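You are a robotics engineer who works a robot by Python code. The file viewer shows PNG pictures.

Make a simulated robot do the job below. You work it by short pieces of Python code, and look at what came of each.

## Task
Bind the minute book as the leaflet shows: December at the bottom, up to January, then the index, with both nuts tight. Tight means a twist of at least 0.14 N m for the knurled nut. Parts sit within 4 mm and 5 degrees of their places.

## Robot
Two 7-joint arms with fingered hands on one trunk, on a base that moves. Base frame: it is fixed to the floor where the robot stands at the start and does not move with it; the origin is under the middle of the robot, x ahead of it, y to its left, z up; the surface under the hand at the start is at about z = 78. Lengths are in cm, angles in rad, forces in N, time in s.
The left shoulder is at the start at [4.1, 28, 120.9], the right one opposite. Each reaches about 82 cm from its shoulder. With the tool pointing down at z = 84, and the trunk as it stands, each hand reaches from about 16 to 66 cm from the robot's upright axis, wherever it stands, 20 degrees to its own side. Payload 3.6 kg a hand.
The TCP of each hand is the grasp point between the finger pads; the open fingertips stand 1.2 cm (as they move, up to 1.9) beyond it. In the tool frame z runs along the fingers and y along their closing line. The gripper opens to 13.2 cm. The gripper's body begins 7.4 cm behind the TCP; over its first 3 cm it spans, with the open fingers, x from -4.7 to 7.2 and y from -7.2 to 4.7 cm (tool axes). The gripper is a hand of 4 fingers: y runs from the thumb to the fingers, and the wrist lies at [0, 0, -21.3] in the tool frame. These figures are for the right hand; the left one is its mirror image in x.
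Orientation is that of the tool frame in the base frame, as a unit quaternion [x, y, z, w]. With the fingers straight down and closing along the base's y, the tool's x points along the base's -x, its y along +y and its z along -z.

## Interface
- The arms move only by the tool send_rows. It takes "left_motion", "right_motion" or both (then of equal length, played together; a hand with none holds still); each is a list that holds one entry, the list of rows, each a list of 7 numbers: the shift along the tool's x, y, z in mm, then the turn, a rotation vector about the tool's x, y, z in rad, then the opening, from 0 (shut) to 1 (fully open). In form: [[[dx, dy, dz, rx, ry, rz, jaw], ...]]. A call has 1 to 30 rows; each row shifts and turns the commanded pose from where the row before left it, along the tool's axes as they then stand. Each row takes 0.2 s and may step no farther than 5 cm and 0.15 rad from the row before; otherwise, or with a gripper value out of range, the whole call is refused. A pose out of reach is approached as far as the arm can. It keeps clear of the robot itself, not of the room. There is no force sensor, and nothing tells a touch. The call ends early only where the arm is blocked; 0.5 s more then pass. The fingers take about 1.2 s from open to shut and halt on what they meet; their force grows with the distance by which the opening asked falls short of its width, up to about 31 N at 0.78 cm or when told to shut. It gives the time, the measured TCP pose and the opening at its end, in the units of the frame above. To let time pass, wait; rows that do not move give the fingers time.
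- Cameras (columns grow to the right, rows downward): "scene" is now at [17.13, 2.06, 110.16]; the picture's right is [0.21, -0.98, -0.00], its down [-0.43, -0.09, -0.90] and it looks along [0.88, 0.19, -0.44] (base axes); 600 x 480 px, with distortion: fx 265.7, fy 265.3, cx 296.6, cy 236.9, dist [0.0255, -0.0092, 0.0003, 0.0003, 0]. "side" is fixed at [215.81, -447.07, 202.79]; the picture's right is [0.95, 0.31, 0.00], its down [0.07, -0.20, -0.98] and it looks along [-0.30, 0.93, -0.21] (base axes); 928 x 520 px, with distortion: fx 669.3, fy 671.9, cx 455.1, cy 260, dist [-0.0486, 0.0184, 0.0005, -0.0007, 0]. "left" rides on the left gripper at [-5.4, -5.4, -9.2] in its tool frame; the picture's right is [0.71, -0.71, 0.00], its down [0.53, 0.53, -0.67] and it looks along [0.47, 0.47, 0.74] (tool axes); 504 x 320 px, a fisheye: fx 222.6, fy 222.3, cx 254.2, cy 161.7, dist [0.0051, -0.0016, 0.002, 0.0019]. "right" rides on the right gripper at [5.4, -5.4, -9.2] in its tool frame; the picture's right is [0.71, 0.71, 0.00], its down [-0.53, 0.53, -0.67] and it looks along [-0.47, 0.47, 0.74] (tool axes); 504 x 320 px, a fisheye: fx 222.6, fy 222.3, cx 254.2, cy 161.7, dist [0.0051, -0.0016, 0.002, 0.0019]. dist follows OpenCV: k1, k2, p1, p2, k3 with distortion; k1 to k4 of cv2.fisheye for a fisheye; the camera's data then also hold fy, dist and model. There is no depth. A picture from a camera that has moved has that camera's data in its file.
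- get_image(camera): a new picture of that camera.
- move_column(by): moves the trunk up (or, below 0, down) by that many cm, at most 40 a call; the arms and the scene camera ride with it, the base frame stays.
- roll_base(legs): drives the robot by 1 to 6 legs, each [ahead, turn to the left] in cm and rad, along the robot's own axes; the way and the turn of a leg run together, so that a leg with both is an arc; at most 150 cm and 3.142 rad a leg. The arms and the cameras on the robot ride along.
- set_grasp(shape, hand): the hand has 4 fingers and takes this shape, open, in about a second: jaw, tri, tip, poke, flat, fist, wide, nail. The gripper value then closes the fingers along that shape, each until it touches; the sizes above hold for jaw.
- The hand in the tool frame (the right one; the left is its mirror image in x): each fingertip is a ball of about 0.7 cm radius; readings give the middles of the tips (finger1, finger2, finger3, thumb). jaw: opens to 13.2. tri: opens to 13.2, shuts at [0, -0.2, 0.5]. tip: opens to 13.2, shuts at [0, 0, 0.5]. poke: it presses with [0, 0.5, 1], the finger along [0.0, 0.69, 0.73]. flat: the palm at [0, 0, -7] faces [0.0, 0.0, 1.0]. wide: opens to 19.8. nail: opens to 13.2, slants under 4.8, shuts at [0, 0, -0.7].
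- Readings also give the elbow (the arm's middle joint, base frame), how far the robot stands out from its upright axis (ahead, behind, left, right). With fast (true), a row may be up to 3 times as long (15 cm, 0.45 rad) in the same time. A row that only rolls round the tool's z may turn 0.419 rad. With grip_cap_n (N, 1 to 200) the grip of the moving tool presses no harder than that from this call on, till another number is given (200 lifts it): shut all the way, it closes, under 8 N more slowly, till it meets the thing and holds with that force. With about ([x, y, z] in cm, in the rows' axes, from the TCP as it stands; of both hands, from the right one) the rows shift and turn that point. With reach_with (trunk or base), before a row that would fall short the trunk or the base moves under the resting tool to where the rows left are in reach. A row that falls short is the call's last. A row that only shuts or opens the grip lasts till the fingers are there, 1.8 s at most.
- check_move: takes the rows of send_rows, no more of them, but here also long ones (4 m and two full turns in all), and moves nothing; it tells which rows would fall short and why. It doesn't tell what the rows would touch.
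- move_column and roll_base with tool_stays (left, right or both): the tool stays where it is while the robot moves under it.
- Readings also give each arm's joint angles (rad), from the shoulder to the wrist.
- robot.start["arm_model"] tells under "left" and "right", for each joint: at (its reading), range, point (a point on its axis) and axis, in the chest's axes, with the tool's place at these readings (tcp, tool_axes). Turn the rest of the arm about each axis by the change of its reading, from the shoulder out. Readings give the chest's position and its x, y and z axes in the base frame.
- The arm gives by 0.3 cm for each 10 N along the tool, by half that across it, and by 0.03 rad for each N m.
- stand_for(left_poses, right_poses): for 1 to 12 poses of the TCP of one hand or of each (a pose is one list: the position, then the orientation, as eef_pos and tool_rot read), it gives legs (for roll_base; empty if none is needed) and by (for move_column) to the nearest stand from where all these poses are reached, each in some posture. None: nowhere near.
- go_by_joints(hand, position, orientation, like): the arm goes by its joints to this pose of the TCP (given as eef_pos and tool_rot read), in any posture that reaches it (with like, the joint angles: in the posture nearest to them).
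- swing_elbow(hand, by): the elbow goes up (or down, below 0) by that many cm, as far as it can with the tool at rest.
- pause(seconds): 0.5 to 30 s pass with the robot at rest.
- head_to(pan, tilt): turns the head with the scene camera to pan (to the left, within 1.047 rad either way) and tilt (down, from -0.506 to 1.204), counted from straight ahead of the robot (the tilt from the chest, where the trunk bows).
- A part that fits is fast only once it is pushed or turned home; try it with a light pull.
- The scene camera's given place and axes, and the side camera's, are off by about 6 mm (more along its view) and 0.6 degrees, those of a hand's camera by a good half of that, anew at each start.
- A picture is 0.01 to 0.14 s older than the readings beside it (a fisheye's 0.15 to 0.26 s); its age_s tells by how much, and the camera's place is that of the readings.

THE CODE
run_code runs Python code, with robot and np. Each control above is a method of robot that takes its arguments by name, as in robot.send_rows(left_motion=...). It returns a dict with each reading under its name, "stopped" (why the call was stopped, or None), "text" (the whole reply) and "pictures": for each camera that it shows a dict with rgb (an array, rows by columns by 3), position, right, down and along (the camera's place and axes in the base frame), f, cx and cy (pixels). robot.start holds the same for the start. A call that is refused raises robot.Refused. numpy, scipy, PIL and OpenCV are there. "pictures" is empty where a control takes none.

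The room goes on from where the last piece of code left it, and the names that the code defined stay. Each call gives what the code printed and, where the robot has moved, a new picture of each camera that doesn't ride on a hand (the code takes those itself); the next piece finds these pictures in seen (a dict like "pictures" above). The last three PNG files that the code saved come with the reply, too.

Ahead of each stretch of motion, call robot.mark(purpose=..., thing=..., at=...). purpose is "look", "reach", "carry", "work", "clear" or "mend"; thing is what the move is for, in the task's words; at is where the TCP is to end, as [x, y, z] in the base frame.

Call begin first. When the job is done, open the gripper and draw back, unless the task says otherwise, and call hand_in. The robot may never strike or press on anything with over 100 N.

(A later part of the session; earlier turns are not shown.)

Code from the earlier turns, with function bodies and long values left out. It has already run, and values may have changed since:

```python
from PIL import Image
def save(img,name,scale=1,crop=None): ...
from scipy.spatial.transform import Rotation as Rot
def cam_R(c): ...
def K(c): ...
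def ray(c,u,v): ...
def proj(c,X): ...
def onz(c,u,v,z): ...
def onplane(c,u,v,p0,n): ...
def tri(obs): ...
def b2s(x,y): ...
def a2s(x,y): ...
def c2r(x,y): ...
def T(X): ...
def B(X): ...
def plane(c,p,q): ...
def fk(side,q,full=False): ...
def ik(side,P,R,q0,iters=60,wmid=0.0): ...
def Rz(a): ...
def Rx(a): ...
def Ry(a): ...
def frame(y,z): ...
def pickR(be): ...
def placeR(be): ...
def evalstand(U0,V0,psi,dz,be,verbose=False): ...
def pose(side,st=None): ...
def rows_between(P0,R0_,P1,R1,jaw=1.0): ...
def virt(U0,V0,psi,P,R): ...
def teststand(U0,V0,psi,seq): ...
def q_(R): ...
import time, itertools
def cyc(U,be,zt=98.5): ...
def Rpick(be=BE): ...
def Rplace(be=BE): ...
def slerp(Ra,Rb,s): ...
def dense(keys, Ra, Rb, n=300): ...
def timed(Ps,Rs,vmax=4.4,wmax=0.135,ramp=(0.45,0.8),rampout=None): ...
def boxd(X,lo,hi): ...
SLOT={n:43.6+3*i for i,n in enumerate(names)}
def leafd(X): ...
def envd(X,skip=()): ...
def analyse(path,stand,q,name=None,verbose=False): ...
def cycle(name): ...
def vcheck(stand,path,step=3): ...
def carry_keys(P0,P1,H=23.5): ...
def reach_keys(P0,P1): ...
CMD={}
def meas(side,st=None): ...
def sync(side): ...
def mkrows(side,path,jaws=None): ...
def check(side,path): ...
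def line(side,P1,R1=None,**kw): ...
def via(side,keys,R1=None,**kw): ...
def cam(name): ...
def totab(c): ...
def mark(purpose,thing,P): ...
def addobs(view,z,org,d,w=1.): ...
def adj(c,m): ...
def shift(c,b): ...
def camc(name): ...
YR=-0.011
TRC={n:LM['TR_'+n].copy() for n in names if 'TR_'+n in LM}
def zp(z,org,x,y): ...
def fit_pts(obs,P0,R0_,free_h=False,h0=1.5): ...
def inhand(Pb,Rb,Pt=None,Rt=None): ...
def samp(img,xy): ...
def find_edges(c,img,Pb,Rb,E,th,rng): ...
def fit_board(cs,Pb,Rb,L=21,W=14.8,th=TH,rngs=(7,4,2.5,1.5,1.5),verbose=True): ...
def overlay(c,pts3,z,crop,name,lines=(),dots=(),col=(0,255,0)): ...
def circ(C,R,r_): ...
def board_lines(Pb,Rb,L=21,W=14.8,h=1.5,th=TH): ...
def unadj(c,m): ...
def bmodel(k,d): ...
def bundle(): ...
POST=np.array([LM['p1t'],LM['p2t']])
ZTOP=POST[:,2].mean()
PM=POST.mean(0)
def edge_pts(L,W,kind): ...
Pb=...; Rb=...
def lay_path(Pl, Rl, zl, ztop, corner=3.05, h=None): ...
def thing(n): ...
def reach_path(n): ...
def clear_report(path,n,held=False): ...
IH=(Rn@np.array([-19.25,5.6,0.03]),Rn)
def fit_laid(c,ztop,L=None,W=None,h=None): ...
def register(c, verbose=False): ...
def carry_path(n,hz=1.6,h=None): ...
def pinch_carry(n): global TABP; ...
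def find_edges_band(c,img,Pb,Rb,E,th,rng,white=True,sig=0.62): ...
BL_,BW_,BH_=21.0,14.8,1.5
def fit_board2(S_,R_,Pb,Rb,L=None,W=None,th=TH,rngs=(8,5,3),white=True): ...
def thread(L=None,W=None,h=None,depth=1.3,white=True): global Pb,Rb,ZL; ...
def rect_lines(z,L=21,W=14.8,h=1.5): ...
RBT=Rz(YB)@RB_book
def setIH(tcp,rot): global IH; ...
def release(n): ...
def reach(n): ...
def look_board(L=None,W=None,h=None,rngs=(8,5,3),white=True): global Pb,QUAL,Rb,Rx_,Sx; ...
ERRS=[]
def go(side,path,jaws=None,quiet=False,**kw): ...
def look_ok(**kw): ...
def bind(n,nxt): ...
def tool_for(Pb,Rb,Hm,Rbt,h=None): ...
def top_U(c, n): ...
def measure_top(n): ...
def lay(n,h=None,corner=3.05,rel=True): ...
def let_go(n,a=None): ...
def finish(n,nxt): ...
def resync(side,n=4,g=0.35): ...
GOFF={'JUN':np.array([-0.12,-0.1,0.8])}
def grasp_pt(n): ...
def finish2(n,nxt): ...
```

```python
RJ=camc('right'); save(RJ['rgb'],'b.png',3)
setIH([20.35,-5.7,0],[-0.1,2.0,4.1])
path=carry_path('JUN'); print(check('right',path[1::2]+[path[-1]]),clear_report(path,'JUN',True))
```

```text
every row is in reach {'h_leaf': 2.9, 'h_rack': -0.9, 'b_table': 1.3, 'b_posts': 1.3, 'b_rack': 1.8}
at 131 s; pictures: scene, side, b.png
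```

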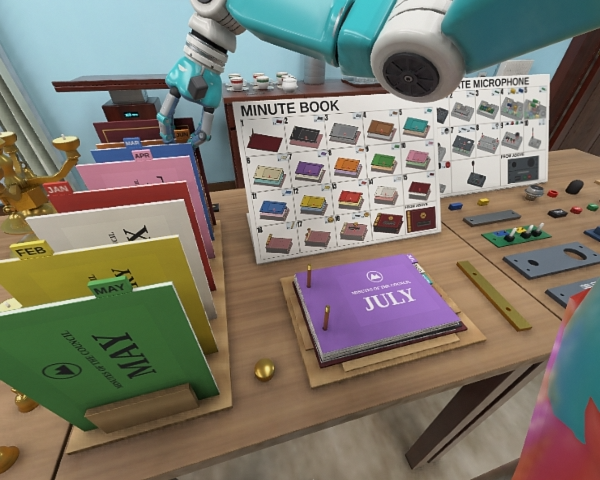

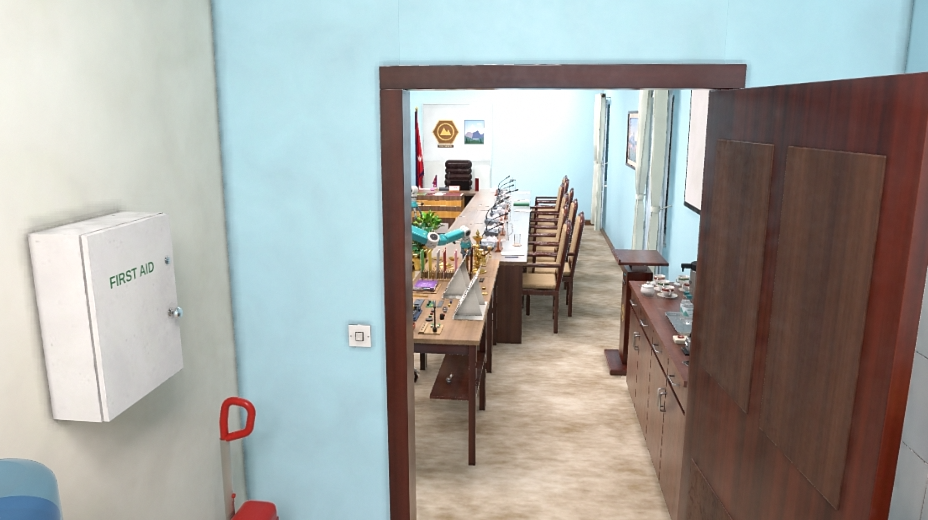

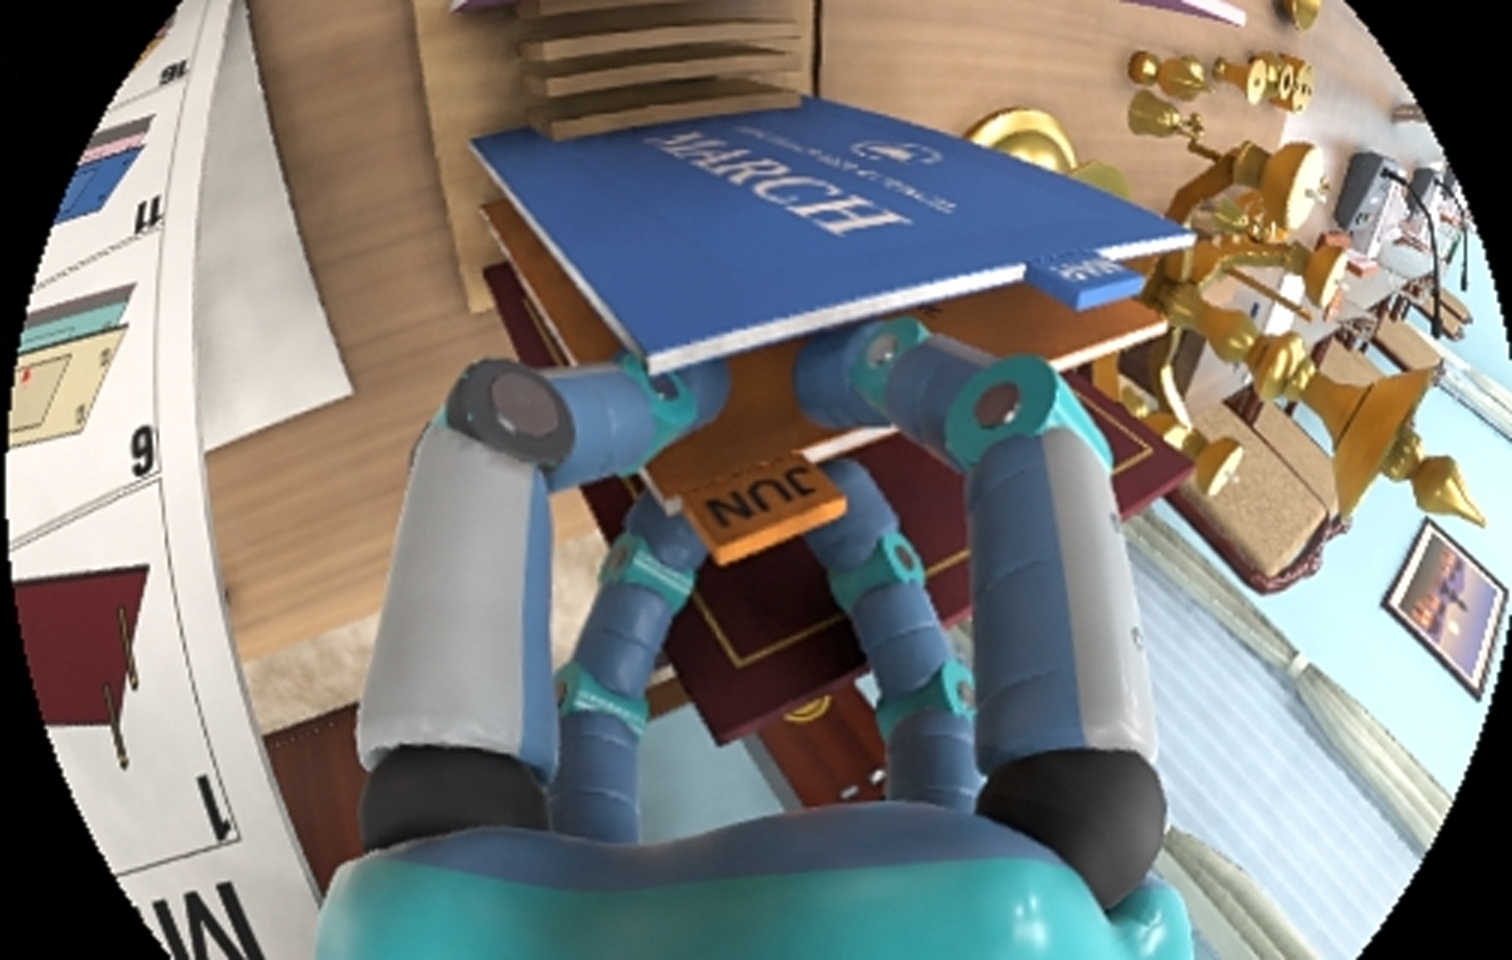

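```python
bind('JUN','MAY')
```

```text
27 every row is in reach {'h_leaf': 2.9, 'h_rack': -0.9, 'b_table': 1.3, 'b_posts': 1.3, 'b_rack': 1.8}
width 0.67
t 138.8 rows 27 TCP [ 44.19 -20.46  88.41] err [-0.01  0.13 -0.09] [-4.  5.  5.] w 0.63 q [-0.64 -0.03  0.7   1.73  1.99 -1.47  0.48] elbow [  9. -25. 100.] stopped None
edge pts [98, 98] inliers 0.99 0.96 hand cam slack [-0.   -0.04  0.01] [-0.71 -0.72 -2.27] bias [0.06 0.02]
TCP in board [20.45 -5.54 -0.02] board rot vs nominal (about t,p,n) deg [0.06 1.79 4.54]
holes-posts [[-0.31, 0.13, 1.55], [-0.29, 0.16, 1.59]]
t 140.1 rows 4 TCP [ 44.46 -20.6   85.67] err [0.04 0.06 0.12] [ 8. -7.  5.] w 0.59 q [-0.59 -0.02  0.7   1.59  2.   -1.49  0.39] elbow [ 11. -25.  99.] stopped None
edge pts [97, 97] inliers 0.98 0.99 hand cam slack [ 0.05 -0.1   0.07] [1.25 1.33 0.43] bias [-0.01  0.2 ]
threaded holes-posts [[0.05, 0.1, -0.11], [0.07, 0.07, 0.15]]
THREAD: check
at 140 s; pictures: scene, side, a.png, b.png
```

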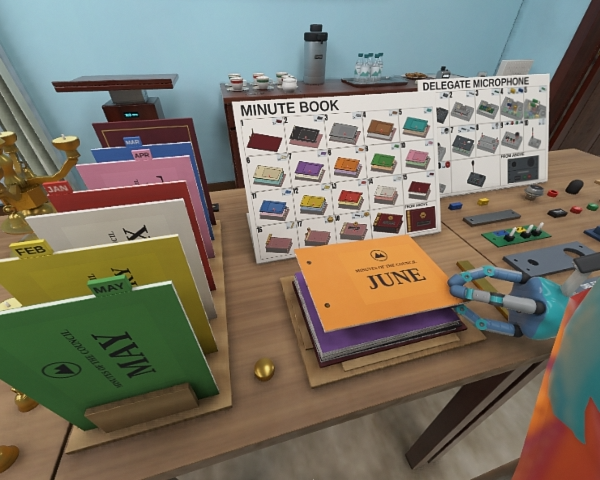

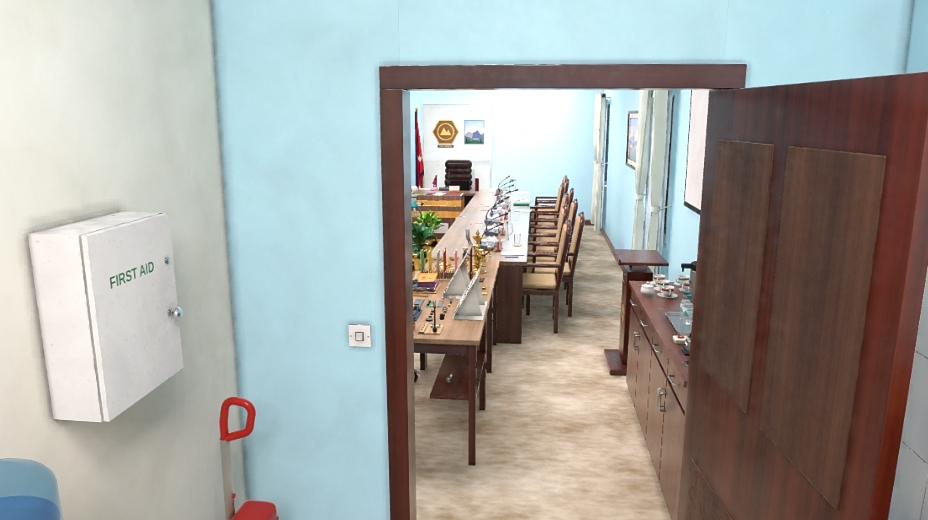

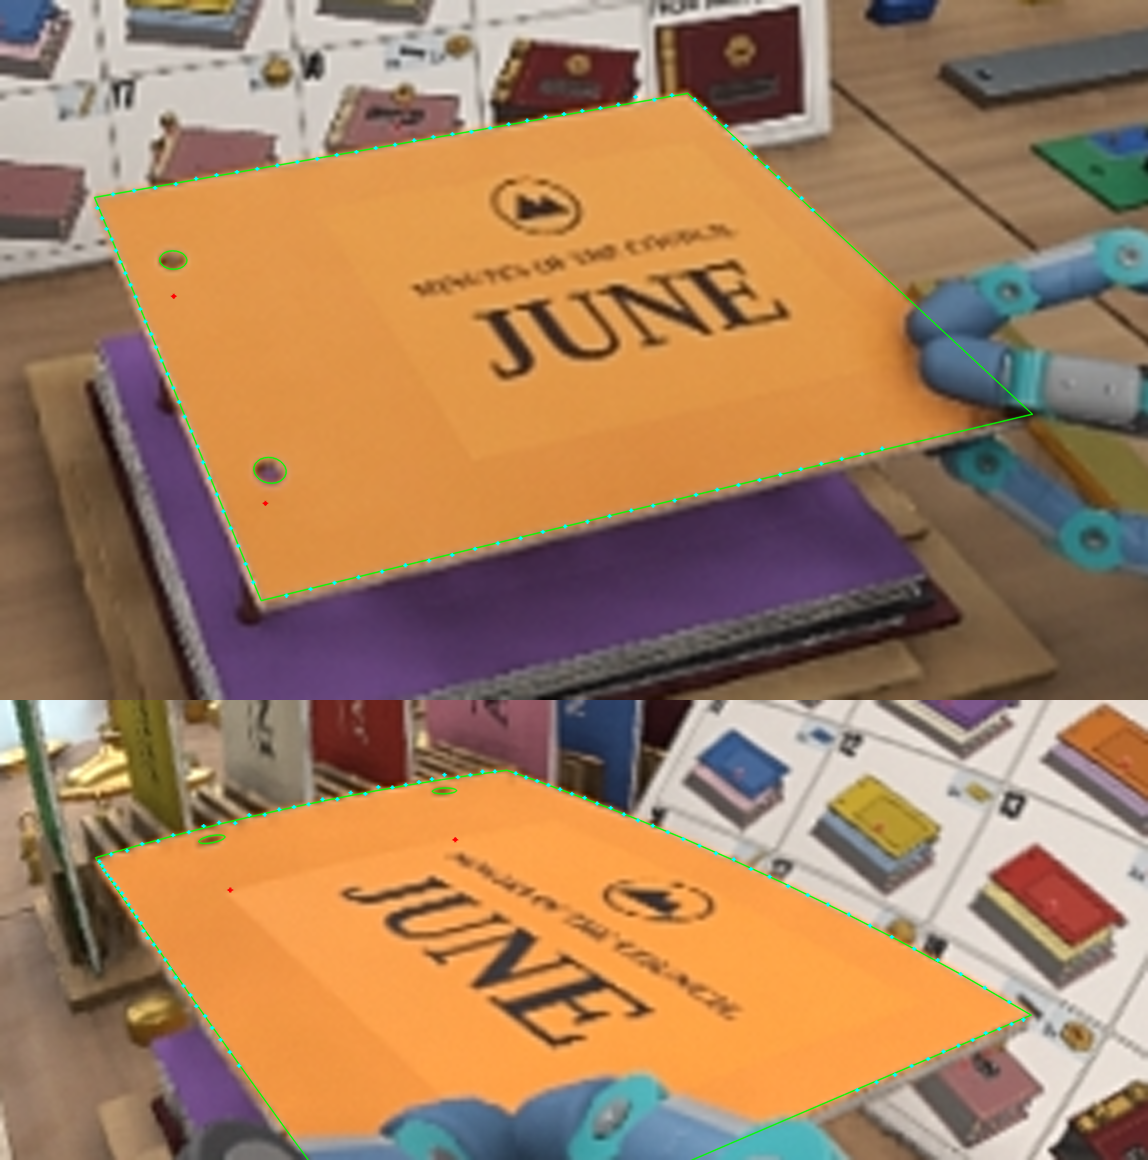

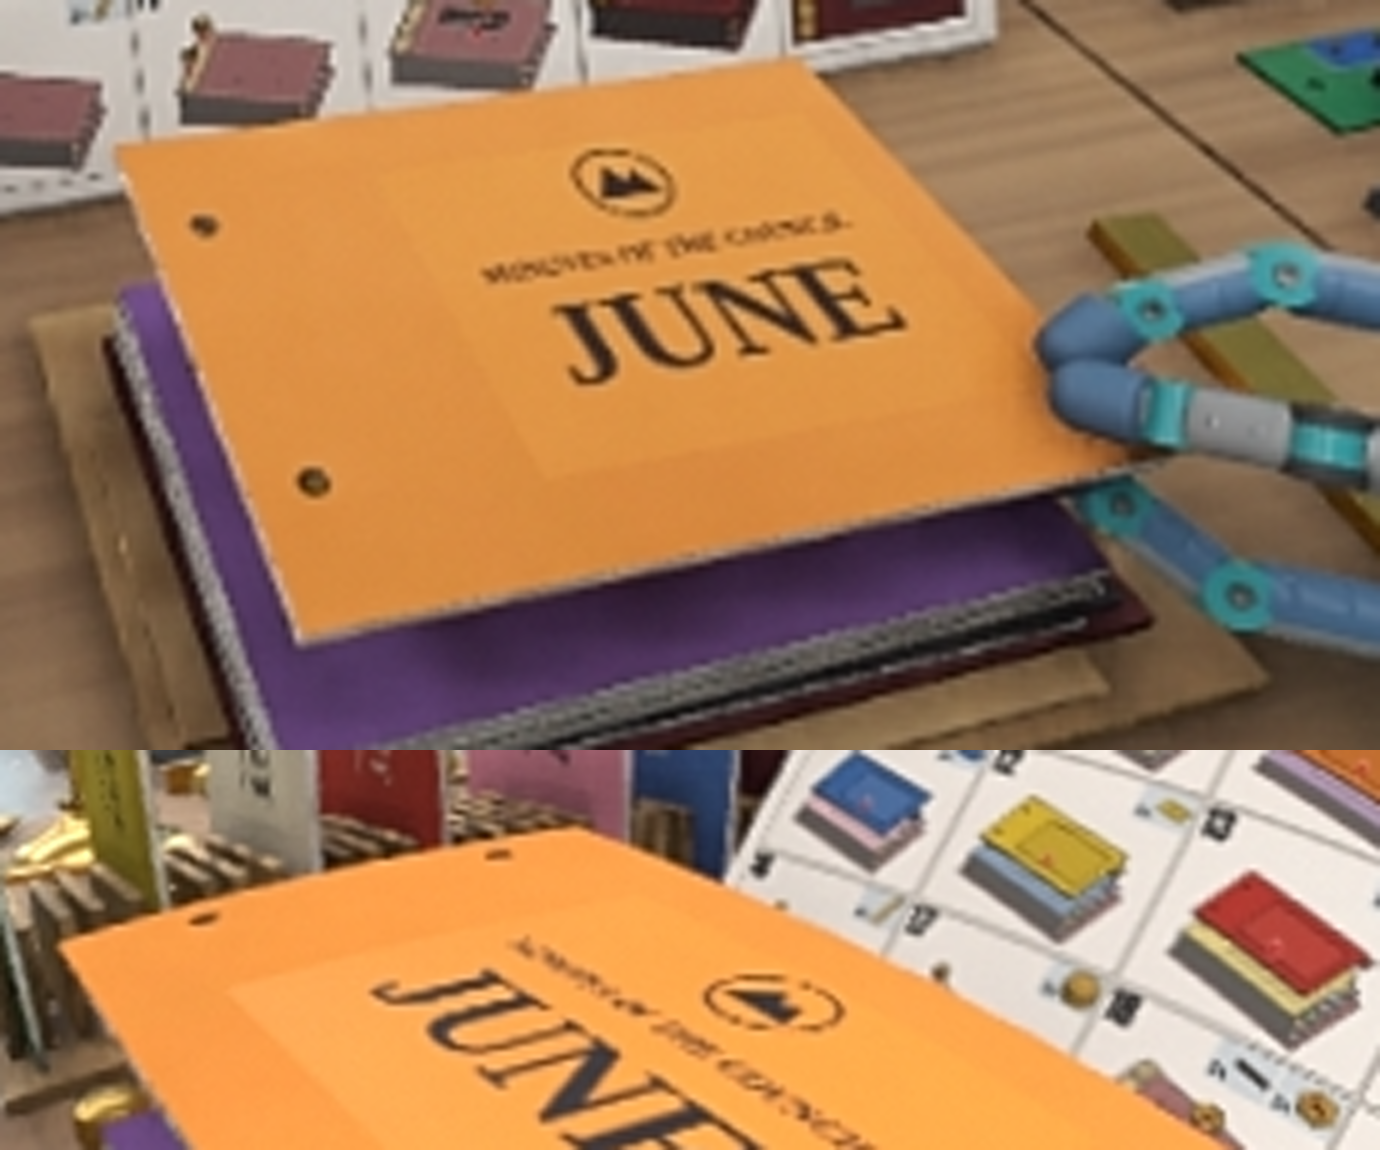

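```python
CEN=PM+[0.15,-0.02,0]; AIM=PM+[0.11,-0.02,0]
def refit(L=None,W=None,h=None,white=True,name='b.png'):
    global Pb,Rb
    h=h or BH_
    time.sleep(0.3); S_=register(camc('scene')); Rr=camc('right'); Pt,Rt=CMD['right']
    Pb,Rb,F,Rr,q=fit_board2(S_,Rr,Pb,Rb,L,W,rngs=(10,6,3),white=white); inhand(Pb,Rb,Pt,Rt)
    d=np.array([Pb+Rb@[h,s,0]-p for s,p in zip((-4,4),POST)]); print('holes-posts',d.round(2).tolist())
    a=overlay(S_,[],6,(275,215,505,350),None,board_lines(Pb,Rb,L or BL_,W or BW_,h)[:1]); b=overlay(Rr,[],5,(135,20,411,100),None); Image.fromarray(np.vstack([a,b])).save(name)
    return d
mark('mend',thing('JUN'),CMD['right'][0])
P,R=CMD['right']; d=np.array([0.11,-0.13,0])
go('right',[(P+0.5*d+[0,0,0.5],R),(P+d+[0,0,0.7],R),(P+d+[0,0,0.3],R),(P+d,R)])
Pb=Pb-[0,0,0.7]
refit()
```

```text
t 141.4 rows 4 TCP [ 44.56 -20.73  85.46] err [ 0.03  0.07 -0.09] [ 1. -3.  2.] w 0.59 q [-0.59 -0.01  0.7   1.59  1.99 -1.49  0.39] elbow [ 11. -25.  99.] stopped None
edge pts [98, 98] inliers 1.00 0.99 hand cam slack [ 0.01 -0.06  0.05] [-1.41 -0.03 -0.32] bias [-0.07  0.18]
TCP in board [20.52 -5.55 -0.07] board rot vs nominal (about t,p,n) deg [0.31 2.16 4.59]
holes-posts [[0.13, -0.01, -1.19], [0.15, -0.02, -1.15]]
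at 141 s; pictures: scene, side, b.png
```

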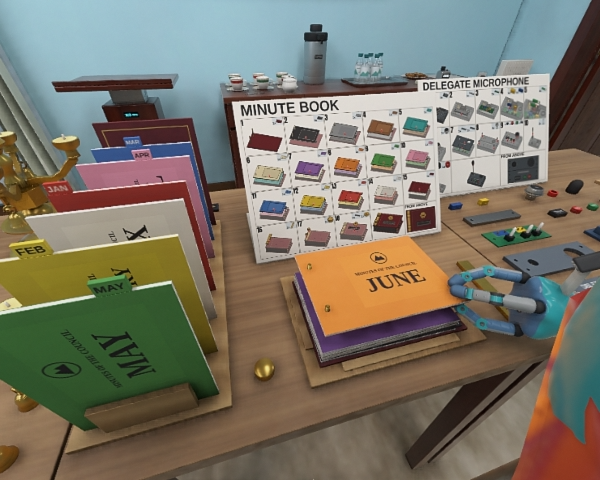

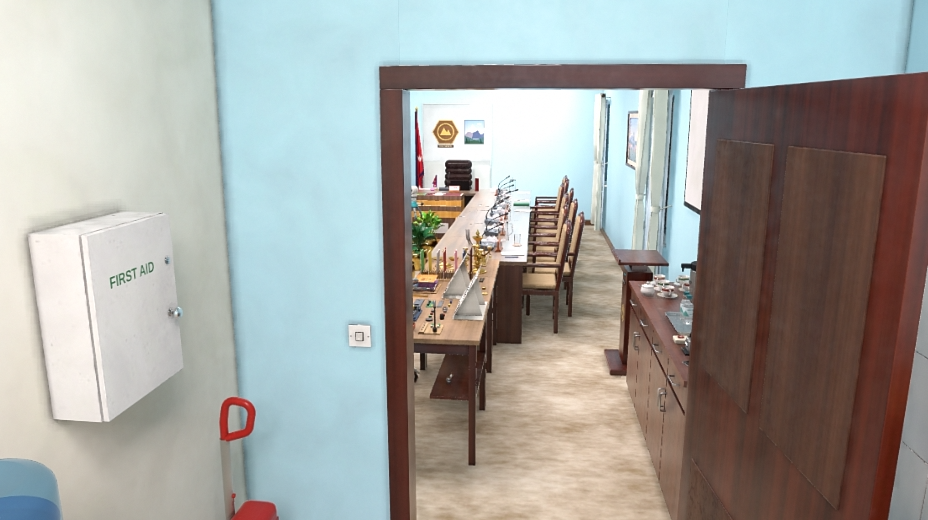

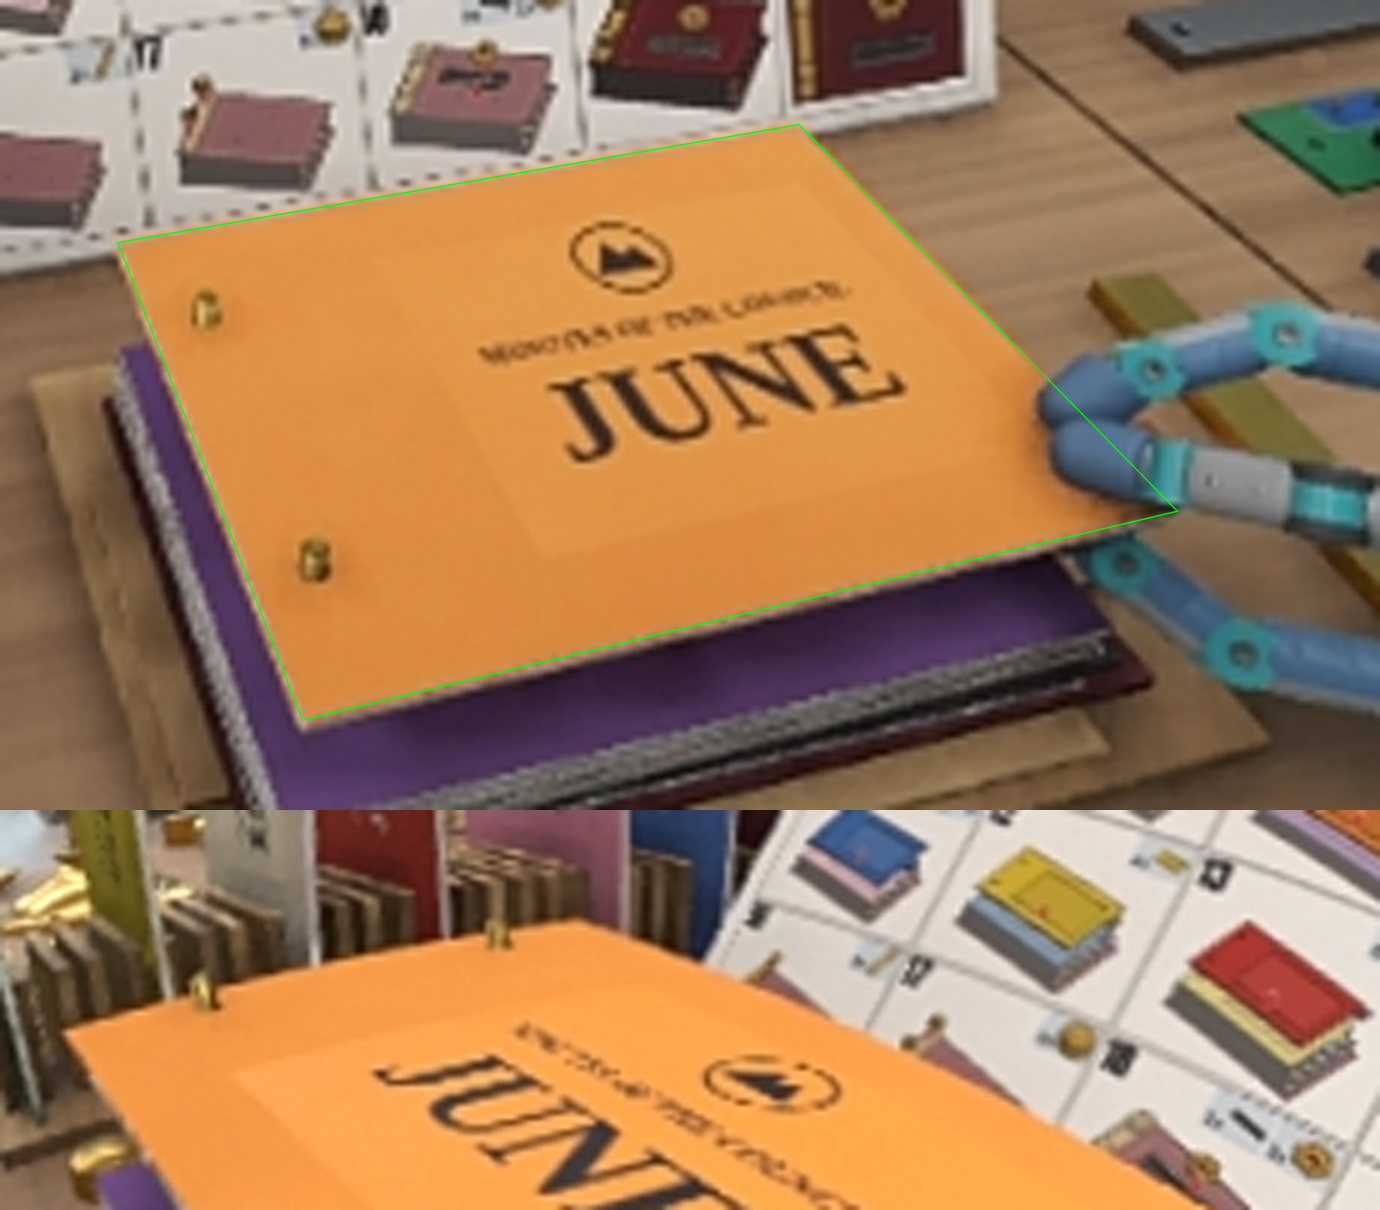

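```python
mark('carry',thing('JUN'),[44.5,-20.5,85])
finish2('JUN','MAY')
setIH([19.55,-5.65,0],[-0.1,1.9,4.1])
```

```text
t 142.5 rows 3 TCP [ 44.45 -20.56  84.93] err [-0.09  0.06 -0.07] [-0.  1.  8.] w 0.6 q [-0.62 -0.03  0.7   1.69  1.87 -1.43  0.39] elbow [ 10. -25. 100.] stopped None
edge pts [98, 95] inliers 1.00 0.99 hand cam slack [ 0.02 -0.01  0.01] [0.26 0.48 0.12] bias [-0.04  0.01]
spine above its place by 0.33
t 144.8 rows 5 TCP [ 44.28 -25.63  84.45] err [-0.01 -0.01 -0.05] [ 3. -3.  8.] w 2.19 q [-0.6   0.08  0.77  1.54  1.95 -1.51  0.35] elbow [ 11. -28. 100.] stopped None
MAY top edge off by -0.66
at 145 s; pictures: scene, side, c.png
```

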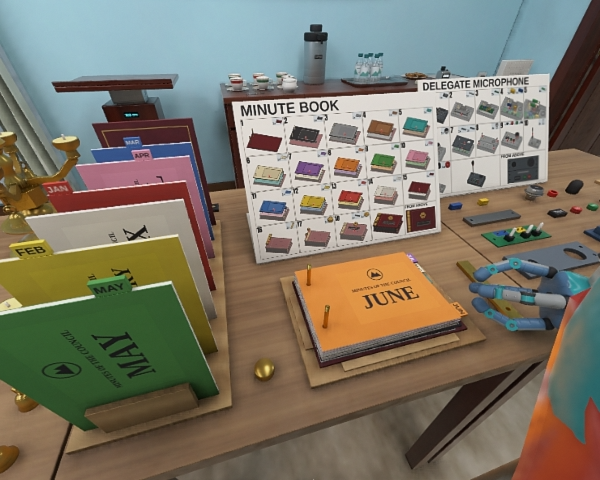

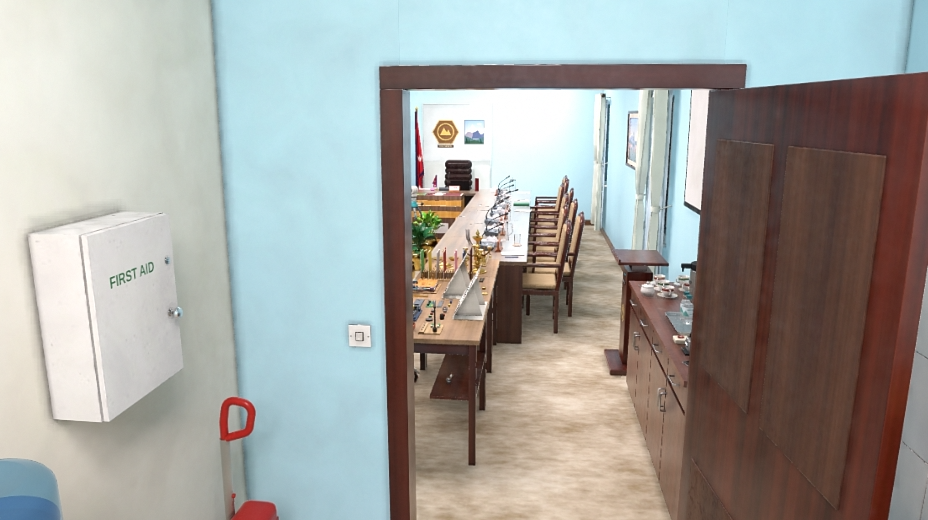

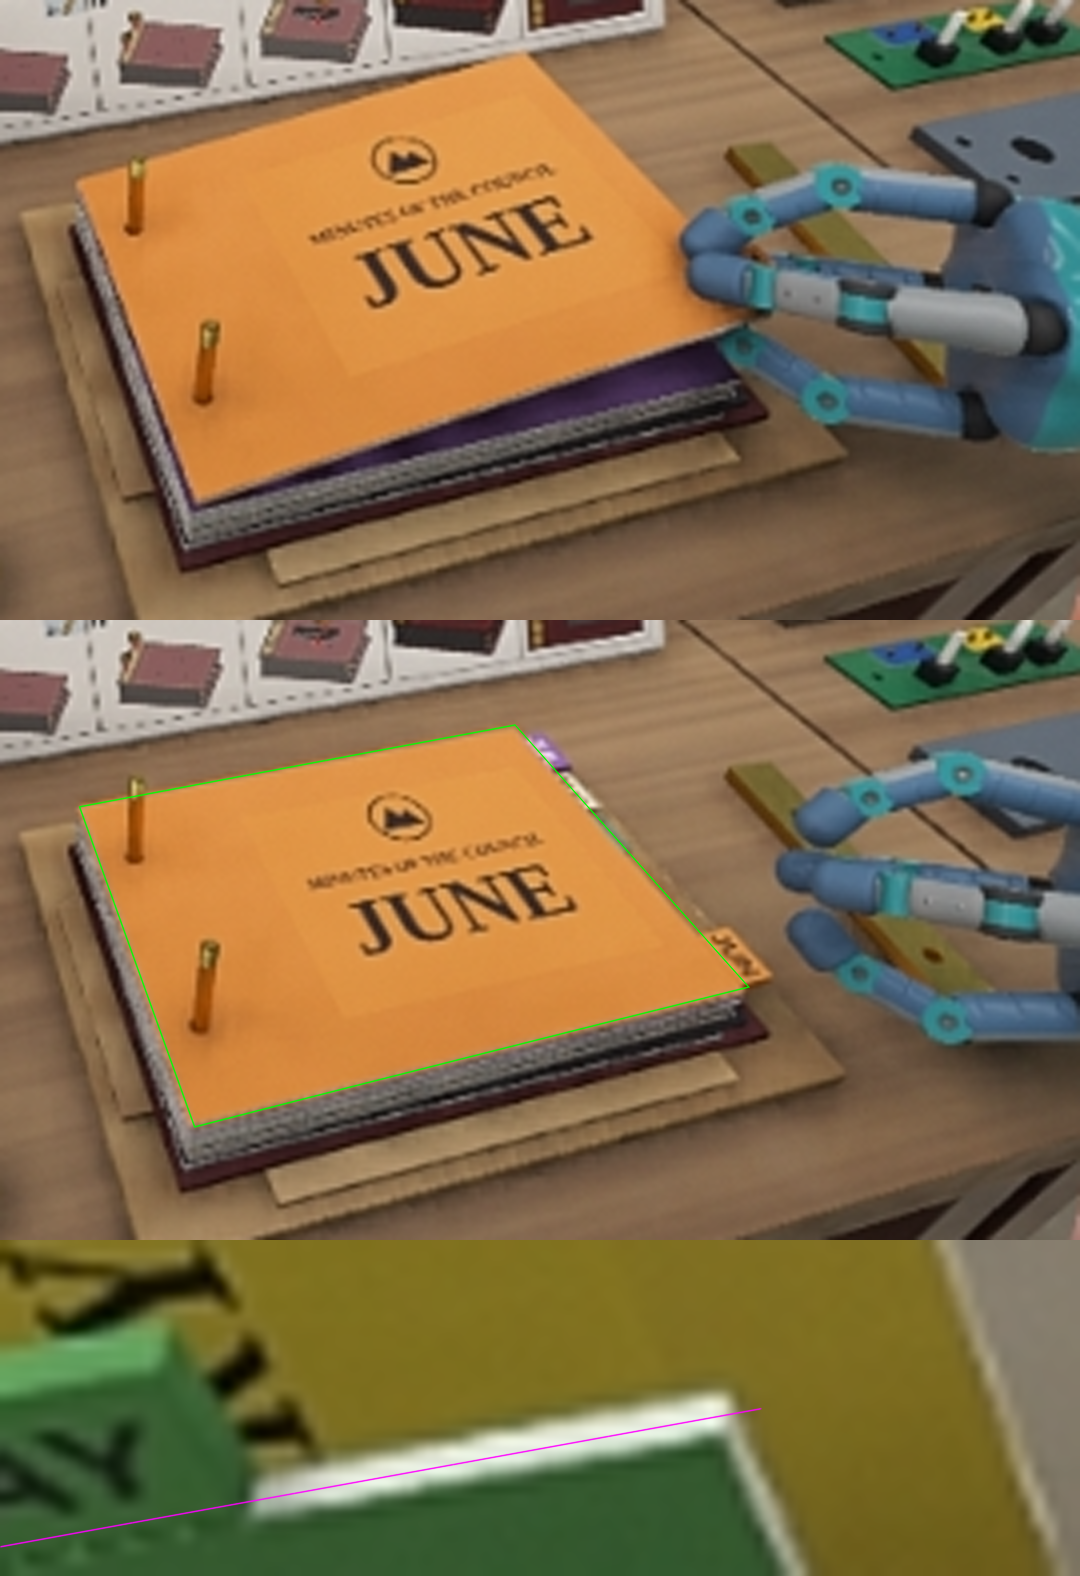

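```python
TRC['MAY'][0]+=0.12
reach('MAY')
```

```text
23 every row is in reach {}
t 149.8 rows 23 TCP [42.07 15.08 98.6 ] err [-0.11 -0.07  0.12] [4. 0. 1.] w 2.2 q [ 0.55  0.52 -0.81  2.35  0.77 -1.63  1.06] elbow [ 47. -20. 104.] stopped None
at 150 s; pictures: scene, side, c.png
```

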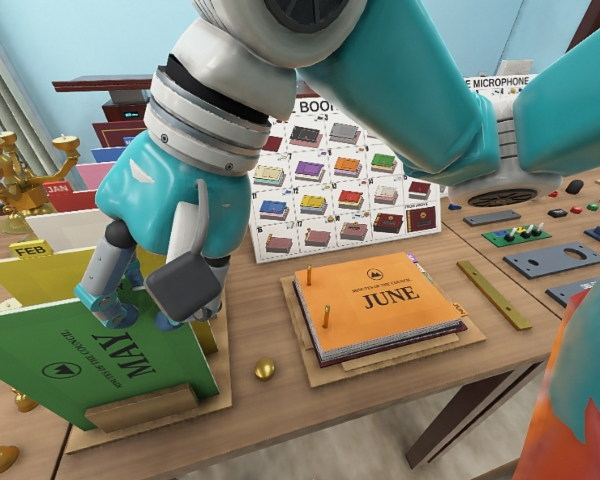

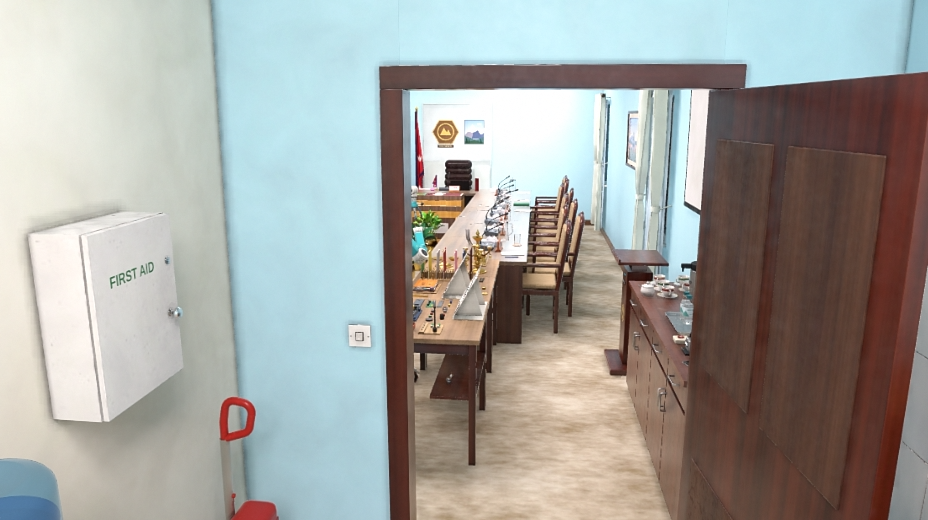

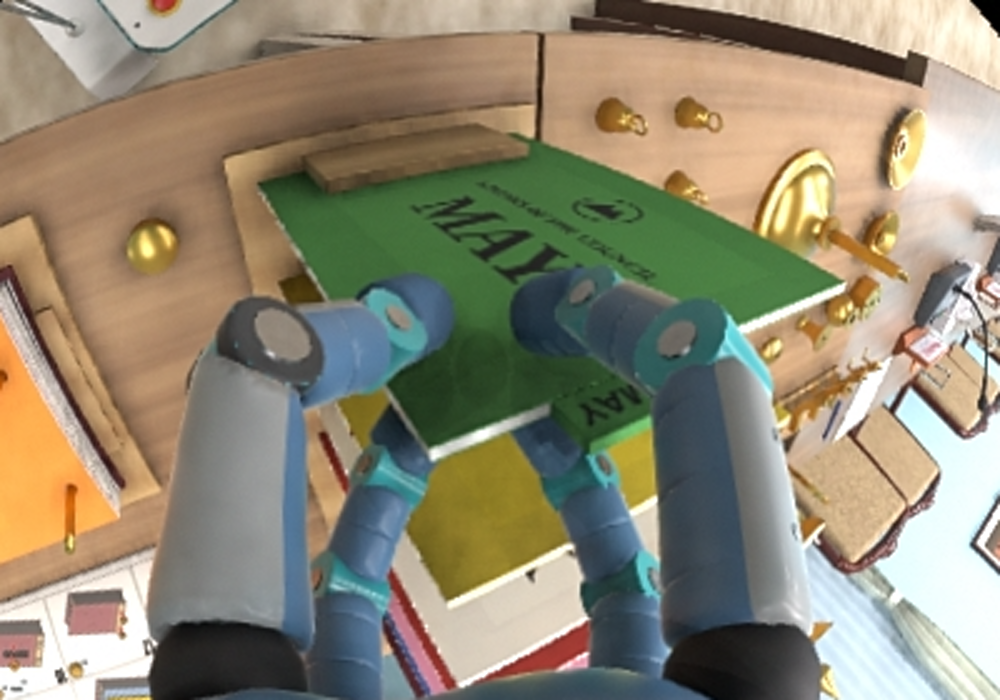

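```python
def carry_path(n,hz=1.4,h=None):
    h=h or BH_
    R1=RBT@IH[1].T; P1=np.array([AIM[0],AIM[1],ZTOP+hz])-R1@(IH[0]+IH[1]@[h,0,0])
    P0=CMD['right'][0]; U=SLOT[n]; Um=max(0.5*U+0.5*P1[0],54.); near=np.clip((56-U)/12,0,1); H=24.0
    fw=3.0 if n in('MAY','FEB','INDEX') else 0; du=U-P0[0]
    keys=[(P0+[0.4*du,0,3],0),(P0+[du,1.5*near,8],0),(P0+[du+fw,-1.5+3.5*near,H-3],0),([U+fw+1.5*near,P0[1]-4+4.5*near,P0[2]+H],0.04),([Um+0.3*(U-Um)*(U>Um),5.,P0[2]+H-1.7],0.26),([Um,-5.5,115],0.52),([0.7*P1[0]+0.3*Um,P1[1]+2.5,P1[2]+11.5],0.88),(P1+[0,0,3],1),(P1,1)]
    return via('right',keys,R1,ramp=(0.3,0.7),rampout=(0.3,0.65))
bind('MAY','APR')
```

```text
26 every row is in reach {'h_rack': 2.3, 'b_table': 1.3, 'b_posts': 1.1, 'b_rack': 1.8}
width 0.33
t 156.5 rows 26 TCP [ 44.13 -19.88  88.23] err [-0.24 -0.07 -0.07] [-1. -1.  0.] w 0.38 q [-0.68  0.03  0.6   1.72  2.06 -1.39  0.43] elbow [  9. -26. 101.] stopped None
edge pts [98, 97] inliers 0.99 0.99 hand cam slack [ 0.07 -0.08  0.03] [ 0.93  0.81 -0.55] bias [-0.08  0.08]
TCP in board [19.54 -5.68 -0.06] board rot vs nominal (about t,p,n) deg [0.16 1.63 4.3 ]
holes-posts [[0.06, -0.01, 1.37], [0.08, -0.01, 1.43]]
t 157.8 rows 4 TCP [ 44.24 -19.84  85.56] err [-0.03 -0.02  0.04] [ 4. -5. -3.] w 0.38 q [-0.64  0.02  0.6   1.6   2.06 -1.41  0.35] elbow [ 10. -26. 100.] stopped None
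edge pts [98, 94] inliers 1.00 0.94 hand cam slack [ 0.05 -0.08  0.01] [2.67 0.96 0.29] bias [0.   0.02]
threaded holes-posts [[0.2, 0.01, -0.83], [0.22, -0.05, -0.75]]
t 158.9 rows 3 TCP [ 44.18 -19.65  85.55] err [-0.04 -0.02  0.15] [22. -7. -4.] w 0.37 q [-0.68  0.01  0.6   1.72  1.95 -1.34  0.37] elbow [  9. -26. 101.] stopped None
edge pts [26, 50] inliers 0.58 0.84 hand cam slack [ 0.01 -0.02 -0.  ] [ 0.55  0.4  -0.17] bias [0.01 0.01]
spine above its place by -1.27
t 161.1 rows 5 TCP [ 44.01 -24.64  85.02] err [ 0.05 -0.02  0.12] [ 1. -4. -0.] w 2.23 q [-0.67  0.1   0.66  1.59  2.01 -1.42  0.33] elbow [ 10. -29. 101.] stopped None
APR top edge off by -0.67
at 161 s; pictures: scene, side, a.png, b.png, c.png
```

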